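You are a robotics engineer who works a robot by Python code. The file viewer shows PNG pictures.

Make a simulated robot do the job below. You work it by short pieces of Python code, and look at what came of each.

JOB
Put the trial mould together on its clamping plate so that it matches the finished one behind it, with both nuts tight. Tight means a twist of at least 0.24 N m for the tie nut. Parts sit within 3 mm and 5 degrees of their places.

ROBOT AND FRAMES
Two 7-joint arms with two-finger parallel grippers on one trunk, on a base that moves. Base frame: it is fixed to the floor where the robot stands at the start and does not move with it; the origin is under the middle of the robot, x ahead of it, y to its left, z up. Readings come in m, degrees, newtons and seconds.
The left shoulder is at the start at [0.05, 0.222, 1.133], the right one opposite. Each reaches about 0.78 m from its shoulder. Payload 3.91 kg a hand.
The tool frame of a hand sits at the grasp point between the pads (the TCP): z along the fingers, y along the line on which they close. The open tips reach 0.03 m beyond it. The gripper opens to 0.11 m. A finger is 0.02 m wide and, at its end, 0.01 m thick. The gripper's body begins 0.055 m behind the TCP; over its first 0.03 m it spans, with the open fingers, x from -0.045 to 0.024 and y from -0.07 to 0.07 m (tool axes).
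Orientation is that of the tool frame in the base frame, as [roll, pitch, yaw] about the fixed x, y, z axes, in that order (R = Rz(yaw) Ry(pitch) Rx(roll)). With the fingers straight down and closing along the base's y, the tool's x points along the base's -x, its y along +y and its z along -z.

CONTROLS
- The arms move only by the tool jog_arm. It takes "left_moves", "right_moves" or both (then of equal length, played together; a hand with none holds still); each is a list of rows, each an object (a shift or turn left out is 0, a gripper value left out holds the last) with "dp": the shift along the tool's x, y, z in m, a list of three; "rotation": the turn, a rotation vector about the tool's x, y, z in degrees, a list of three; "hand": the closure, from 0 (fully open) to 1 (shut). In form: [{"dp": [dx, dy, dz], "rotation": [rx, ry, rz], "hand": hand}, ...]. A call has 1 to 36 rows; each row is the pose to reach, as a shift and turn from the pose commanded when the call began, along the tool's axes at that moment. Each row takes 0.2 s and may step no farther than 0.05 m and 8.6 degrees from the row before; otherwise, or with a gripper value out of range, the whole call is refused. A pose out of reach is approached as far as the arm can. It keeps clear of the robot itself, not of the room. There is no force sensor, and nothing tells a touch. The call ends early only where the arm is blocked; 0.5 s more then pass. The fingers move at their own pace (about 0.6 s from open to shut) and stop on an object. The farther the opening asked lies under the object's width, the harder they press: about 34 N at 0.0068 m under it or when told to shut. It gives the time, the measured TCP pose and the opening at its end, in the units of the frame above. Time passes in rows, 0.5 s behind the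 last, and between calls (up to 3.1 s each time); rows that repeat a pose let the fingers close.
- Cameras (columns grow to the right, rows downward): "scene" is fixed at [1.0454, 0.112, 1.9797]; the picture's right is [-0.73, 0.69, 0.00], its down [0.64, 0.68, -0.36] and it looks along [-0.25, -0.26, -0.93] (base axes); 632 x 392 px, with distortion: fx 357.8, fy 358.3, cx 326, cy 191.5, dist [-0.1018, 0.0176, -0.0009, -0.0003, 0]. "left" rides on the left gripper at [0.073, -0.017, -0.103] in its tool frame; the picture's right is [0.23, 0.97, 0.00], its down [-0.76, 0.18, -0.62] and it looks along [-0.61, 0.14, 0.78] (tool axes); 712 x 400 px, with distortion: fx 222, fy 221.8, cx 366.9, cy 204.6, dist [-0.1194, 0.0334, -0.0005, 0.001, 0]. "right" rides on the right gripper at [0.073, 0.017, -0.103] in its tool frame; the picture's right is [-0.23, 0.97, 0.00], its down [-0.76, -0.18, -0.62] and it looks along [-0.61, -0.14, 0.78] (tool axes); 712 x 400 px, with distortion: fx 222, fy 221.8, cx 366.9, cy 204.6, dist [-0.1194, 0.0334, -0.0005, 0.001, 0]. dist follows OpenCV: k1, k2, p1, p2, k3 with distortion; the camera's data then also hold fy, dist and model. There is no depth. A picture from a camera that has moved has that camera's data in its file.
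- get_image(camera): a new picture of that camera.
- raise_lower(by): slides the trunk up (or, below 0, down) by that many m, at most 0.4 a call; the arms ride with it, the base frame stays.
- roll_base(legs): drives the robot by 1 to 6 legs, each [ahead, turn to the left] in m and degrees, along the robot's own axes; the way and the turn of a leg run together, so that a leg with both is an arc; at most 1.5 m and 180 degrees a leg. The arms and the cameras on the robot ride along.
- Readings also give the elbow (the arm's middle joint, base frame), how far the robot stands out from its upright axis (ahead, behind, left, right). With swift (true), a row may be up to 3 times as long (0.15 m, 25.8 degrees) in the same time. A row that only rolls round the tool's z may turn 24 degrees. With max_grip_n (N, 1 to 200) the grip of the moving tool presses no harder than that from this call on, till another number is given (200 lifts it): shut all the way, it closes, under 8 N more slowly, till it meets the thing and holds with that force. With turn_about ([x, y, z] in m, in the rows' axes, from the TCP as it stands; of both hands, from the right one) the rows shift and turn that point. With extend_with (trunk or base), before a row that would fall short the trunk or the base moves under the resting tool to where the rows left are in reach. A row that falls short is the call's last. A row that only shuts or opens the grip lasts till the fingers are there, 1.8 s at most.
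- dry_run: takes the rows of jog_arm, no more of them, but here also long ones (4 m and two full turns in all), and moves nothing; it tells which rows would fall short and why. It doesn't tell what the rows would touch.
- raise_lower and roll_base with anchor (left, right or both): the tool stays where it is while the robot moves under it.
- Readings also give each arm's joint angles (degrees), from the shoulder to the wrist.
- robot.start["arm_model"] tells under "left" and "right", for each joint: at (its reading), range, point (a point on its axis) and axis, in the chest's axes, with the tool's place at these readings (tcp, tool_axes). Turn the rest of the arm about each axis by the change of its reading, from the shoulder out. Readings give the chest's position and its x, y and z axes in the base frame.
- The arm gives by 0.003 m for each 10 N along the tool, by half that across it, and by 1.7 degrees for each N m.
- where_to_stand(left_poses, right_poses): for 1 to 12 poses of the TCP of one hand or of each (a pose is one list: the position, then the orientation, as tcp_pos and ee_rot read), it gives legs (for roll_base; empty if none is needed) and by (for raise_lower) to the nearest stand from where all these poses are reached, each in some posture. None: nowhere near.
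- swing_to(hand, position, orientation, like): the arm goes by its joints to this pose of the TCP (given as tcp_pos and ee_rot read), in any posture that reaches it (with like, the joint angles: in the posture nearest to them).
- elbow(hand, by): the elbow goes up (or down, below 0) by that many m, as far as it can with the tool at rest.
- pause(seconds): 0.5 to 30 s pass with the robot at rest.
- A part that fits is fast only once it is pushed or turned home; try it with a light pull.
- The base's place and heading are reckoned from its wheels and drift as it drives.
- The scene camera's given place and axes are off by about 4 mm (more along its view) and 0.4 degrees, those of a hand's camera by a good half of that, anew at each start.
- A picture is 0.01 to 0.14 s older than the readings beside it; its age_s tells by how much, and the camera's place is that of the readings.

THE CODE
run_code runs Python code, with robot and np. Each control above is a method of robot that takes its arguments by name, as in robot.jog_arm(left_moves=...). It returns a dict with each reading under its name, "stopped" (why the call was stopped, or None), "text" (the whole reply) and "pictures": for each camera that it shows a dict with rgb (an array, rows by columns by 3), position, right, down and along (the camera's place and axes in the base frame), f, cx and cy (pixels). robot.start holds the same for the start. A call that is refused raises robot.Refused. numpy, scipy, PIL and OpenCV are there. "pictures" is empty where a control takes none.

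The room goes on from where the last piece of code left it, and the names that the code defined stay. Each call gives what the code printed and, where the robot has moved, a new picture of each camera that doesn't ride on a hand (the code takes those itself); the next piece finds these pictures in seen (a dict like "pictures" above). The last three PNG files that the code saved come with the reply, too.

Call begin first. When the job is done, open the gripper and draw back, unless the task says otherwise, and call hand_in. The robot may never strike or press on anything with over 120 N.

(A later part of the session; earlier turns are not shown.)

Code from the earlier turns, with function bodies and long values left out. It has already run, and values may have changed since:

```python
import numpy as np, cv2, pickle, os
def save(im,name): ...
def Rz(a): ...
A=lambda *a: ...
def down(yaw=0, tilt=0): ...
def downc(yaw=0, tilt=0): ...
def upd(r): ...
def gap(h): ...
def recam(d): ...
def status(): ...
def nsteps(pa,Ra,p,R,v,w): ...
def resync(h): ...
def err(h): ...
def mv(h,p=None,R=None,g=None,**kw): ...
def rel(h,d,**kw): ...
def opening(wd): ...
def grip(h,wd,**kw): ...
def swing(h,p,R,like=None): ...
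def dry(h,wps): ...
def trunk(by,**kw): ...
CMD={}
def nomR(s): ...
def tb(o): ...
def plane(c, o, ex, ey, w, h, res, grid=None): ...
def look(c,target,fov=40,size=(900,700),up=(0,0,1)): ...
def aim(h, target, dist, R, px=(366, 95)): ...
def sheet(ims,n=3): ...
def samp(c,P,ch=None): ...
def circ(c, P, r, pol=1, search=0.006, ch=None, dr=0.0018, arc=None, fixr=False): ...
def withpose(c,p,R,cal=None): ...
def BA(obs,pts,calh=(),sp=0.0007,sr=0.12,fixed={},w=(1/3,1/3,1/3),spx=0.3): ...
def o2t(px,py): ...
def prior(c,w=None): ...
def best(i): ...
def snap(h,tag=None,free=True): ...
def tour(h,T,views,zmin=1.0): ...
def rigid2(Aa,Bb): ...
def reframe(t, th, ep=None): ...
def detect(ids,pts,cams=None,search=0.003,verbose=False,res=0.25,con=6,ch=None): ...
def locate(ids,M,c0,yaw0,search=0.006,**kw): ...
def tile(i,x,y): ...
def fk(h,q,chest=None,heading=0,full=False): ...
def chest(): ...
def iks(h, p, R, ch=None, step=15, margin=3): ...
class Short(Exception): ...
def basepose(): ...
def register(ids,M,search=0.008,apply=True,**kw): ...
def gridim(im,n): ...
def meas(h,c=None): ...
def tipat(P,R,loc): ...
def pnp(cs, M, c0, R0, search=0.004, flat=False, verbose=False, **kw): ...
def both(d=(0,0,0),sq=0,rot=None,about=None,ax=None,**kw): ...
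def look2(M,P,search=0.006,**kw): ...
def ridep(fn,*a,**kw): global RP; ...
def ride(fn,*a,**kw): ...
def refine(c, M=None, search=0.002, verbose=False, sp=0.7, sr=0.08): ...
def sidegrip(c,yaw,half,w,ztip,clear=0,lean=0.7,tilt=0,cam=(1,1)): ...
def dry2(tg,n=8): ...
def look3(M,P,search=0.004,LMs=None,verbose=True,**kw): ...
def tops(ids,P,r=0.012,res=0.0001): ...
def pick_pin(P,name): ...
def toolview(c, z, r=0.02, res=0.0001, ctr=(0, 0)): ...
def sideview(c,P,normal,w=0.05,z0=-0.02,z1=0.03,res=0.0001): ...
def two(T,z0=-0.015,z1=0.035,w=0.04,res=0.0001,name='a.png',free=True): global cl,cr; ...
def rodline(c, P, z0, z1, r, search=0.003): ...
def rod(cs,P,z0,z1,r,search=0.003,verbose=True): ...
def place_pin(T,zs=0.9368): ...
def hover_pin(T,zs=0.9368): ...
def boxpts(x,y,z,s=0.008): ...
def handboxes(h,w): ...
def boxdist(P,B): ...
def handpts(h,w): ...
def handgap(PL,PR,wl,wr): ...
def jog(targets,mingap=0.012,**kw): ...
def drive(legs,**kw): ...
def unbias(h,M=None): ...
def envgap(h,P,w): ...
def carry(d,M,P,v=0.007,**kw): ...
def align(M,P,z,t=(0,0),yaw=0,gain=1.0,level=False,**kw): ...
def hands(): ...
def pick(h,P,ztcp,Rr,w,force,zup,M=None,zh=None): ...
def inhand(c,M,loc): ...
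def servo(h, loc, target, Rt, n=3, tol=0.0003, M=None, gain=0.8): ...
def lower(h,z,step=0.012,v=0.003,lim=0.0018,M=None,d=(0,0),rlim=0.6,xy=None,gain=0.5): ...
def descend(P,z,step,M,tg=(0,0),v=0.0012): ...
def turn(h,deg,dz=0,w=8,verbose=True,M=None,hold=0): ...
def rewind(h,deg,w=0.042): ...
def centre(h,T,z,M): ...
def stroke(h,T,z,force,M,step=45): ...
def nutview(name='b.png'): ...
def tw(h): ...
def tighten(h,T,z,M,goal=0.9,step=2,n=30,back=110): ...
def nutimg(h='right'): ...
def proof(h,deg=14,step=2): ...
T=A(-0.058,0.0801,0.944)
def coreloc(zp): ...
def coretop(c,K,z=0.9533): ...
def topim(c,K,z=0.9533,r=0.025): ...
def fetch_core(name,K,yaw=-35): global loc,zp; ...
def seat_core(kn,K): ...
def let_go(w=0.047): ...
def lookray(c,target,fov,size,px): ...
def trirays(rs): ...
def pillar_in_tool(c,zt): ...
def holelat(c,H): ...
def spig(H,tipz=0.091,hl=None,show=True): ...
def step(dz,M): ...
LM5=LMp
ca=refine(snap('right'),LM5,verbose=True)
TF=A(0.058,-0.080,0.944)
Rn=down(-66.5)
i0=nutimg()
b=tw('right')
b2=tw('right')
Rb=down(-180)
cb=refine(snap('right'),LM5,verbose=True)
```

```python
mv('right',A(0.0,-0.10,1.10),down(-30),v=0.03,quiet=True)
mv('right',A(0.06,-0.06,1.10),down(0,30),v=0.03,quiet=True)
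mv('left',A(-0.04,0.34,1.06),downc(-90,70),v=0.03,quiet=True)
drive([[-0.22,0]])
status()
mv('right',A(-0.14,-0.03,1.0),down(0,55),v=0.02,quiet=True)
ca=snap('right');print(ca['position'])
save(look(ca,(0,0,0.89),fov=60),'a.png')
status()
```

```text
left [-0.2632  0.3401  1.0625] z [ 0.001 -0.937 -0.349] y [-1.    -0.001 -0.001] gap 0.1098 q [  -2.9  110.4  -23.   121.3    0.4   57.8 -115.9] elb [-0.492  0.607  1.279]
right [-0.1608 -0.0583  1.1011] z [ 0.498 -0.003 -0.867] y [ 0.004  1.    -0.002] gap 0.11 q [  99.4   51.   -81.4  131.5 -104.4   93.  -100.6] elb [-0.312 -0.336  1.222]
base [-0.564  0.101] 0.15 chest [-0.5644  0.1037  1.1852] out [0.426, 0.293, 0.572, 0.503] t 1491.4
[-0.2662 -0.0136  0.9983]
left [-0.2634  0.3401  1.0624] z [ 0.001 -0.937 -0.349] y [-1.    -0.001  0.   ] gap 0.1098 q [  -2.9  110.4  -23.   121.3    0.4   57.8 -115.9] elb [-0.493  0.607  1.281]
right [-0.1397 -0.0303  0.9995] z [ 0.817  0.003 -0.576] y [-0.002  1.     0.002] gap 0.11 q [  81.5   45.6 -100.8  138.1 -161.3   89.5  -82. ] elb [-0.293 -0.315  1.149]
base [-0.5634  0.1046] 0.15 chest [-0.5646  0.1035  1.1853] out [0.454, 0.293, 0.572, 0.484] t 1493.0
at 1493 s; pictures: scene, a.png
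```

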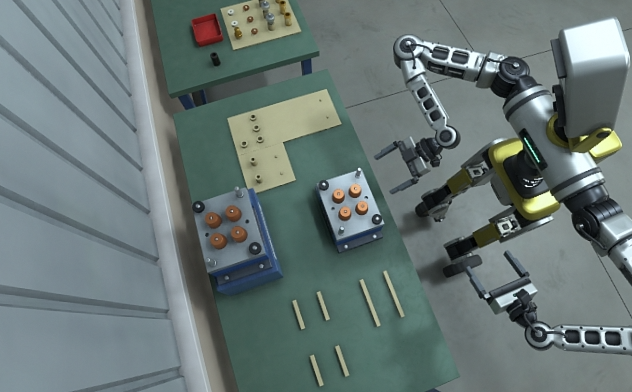

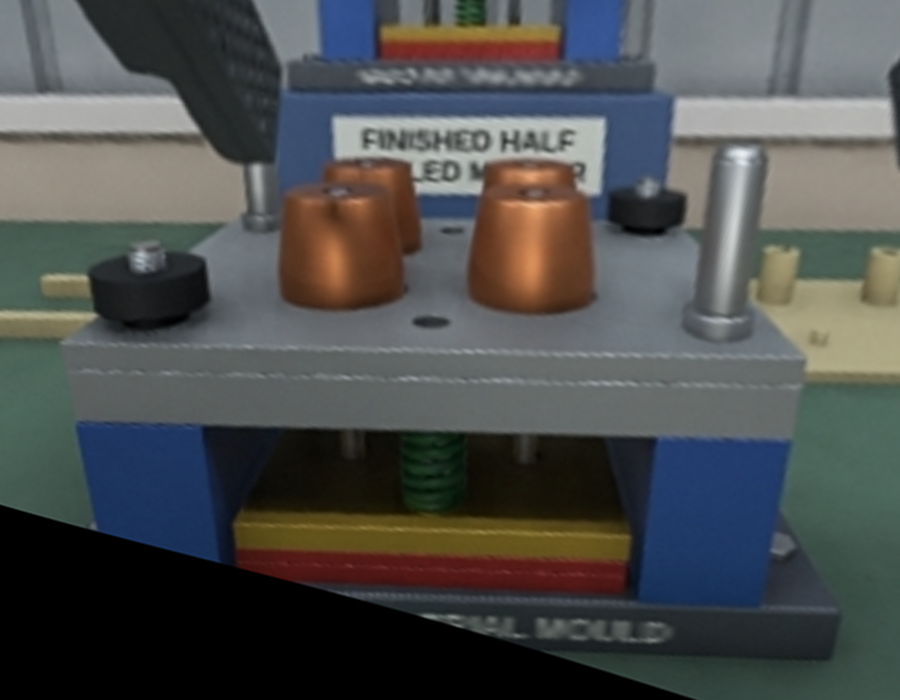

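```python
mv('right',A(-0.19,-0.15,1.09),down(0,35),v=0.03,quiet=True)
upd(robot.pause(seconds=2.0))
status()
ca=snap('right');save(look(ca,(0.05,0,0.92),fov=60),'a.png')
```

```text
Traceback (most recent call last):
  File "code173", line 1, in <module>
    mv('right',A(-0.19,-0.15,1.09),down(0,35),v=0.03,quiet=True)
    ~~^^^^^^^^^^^^^^^^^^^^^^^^^^^^^^^^^^^^^^^^^^^^^^^^^^^^^^^^^^
  File "code73", line 35, in jog
    return _jog4(targets,**kw)
Short: right hand would fall short: row 3, 4 (row 3: joint 4 at its end (1 is at the shoulder); short by 0.016 m and 2.0 degrees; another posture of the arm reaches the last pose; with extend_with the robot looks for a place from which the rows are in reach)
at 1493 s; pictures: scene
```

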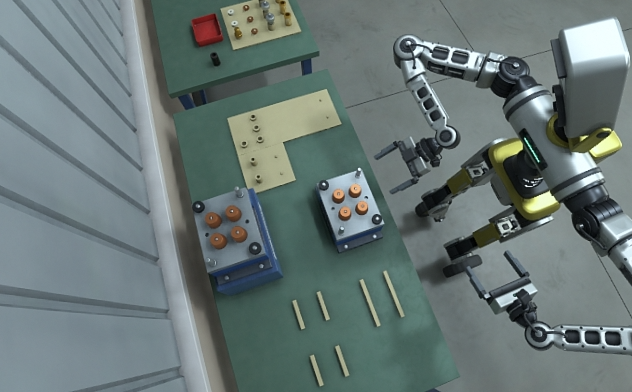

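```python
mv('right',A(-0.155,-0.058,1.10),down(0,30),v=0.03,quiet=True)
drive([[-0.08,0]])
upd(robot.pause(seconds=2.0))
status()
ca=snap('right');save(look(ca,(0.0,0,0.91),fov=45),'a.png')
```

```text
left [-0.3404  0.3403  1.0615] z [-0.001 -0.937 -0.35 ] y [-1.     0.001  0.001] gap 0.1098 q [  -2.9  110.3  -23.   121.3    0.4   57.8 -115.9] elb [-0.57   0.606  1.282]
right [-0.2318 -0.0581  1.099 ] z [ 0.498 -0.002 -0.867] y [-0.001  1.    -0.003] gap 0.11 q [  98.7   50.4  -81.4  130.2 -105.3   92.7 -101.6] elb [-0.389 -0.338  1.221]
base [-0.6385  0.1008] 0.25 chest [-0.6417  0.1023  1.1841] out [0.433, 0.293, 0.572, 0.501] t 1497.7
at 1498 s; pictures: scene, a.png
```

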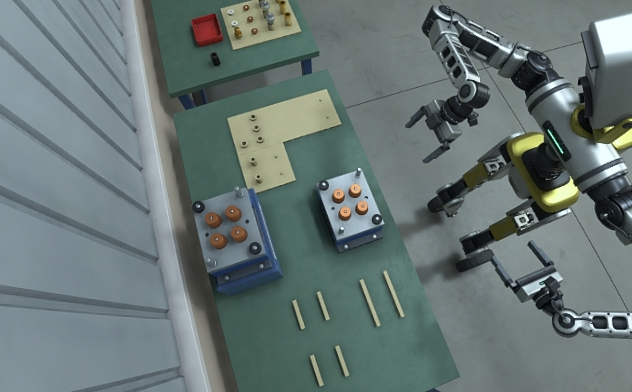

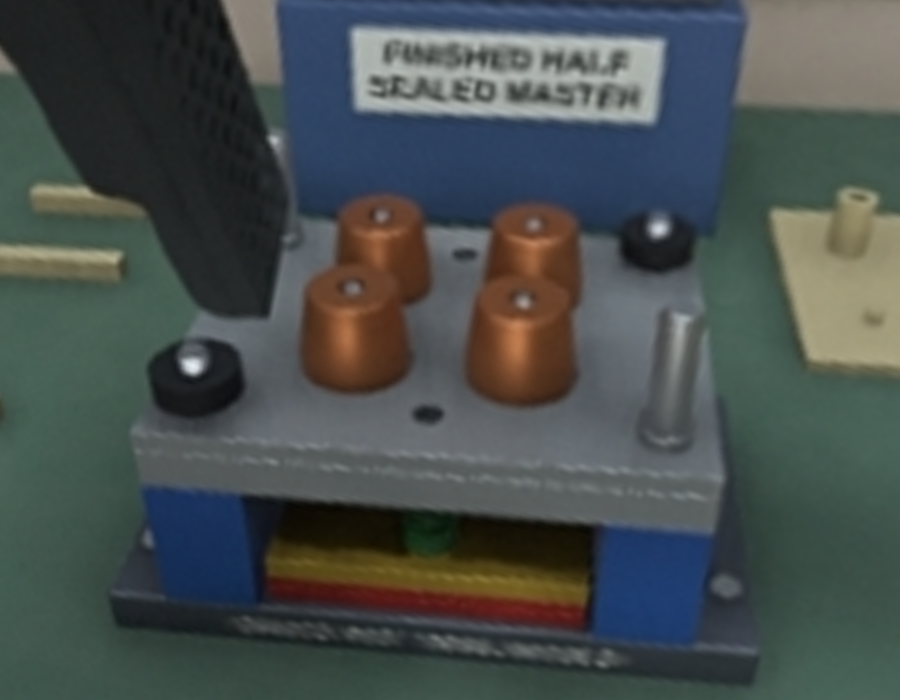

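Request:
hand_in()

```text
Handed in.
```

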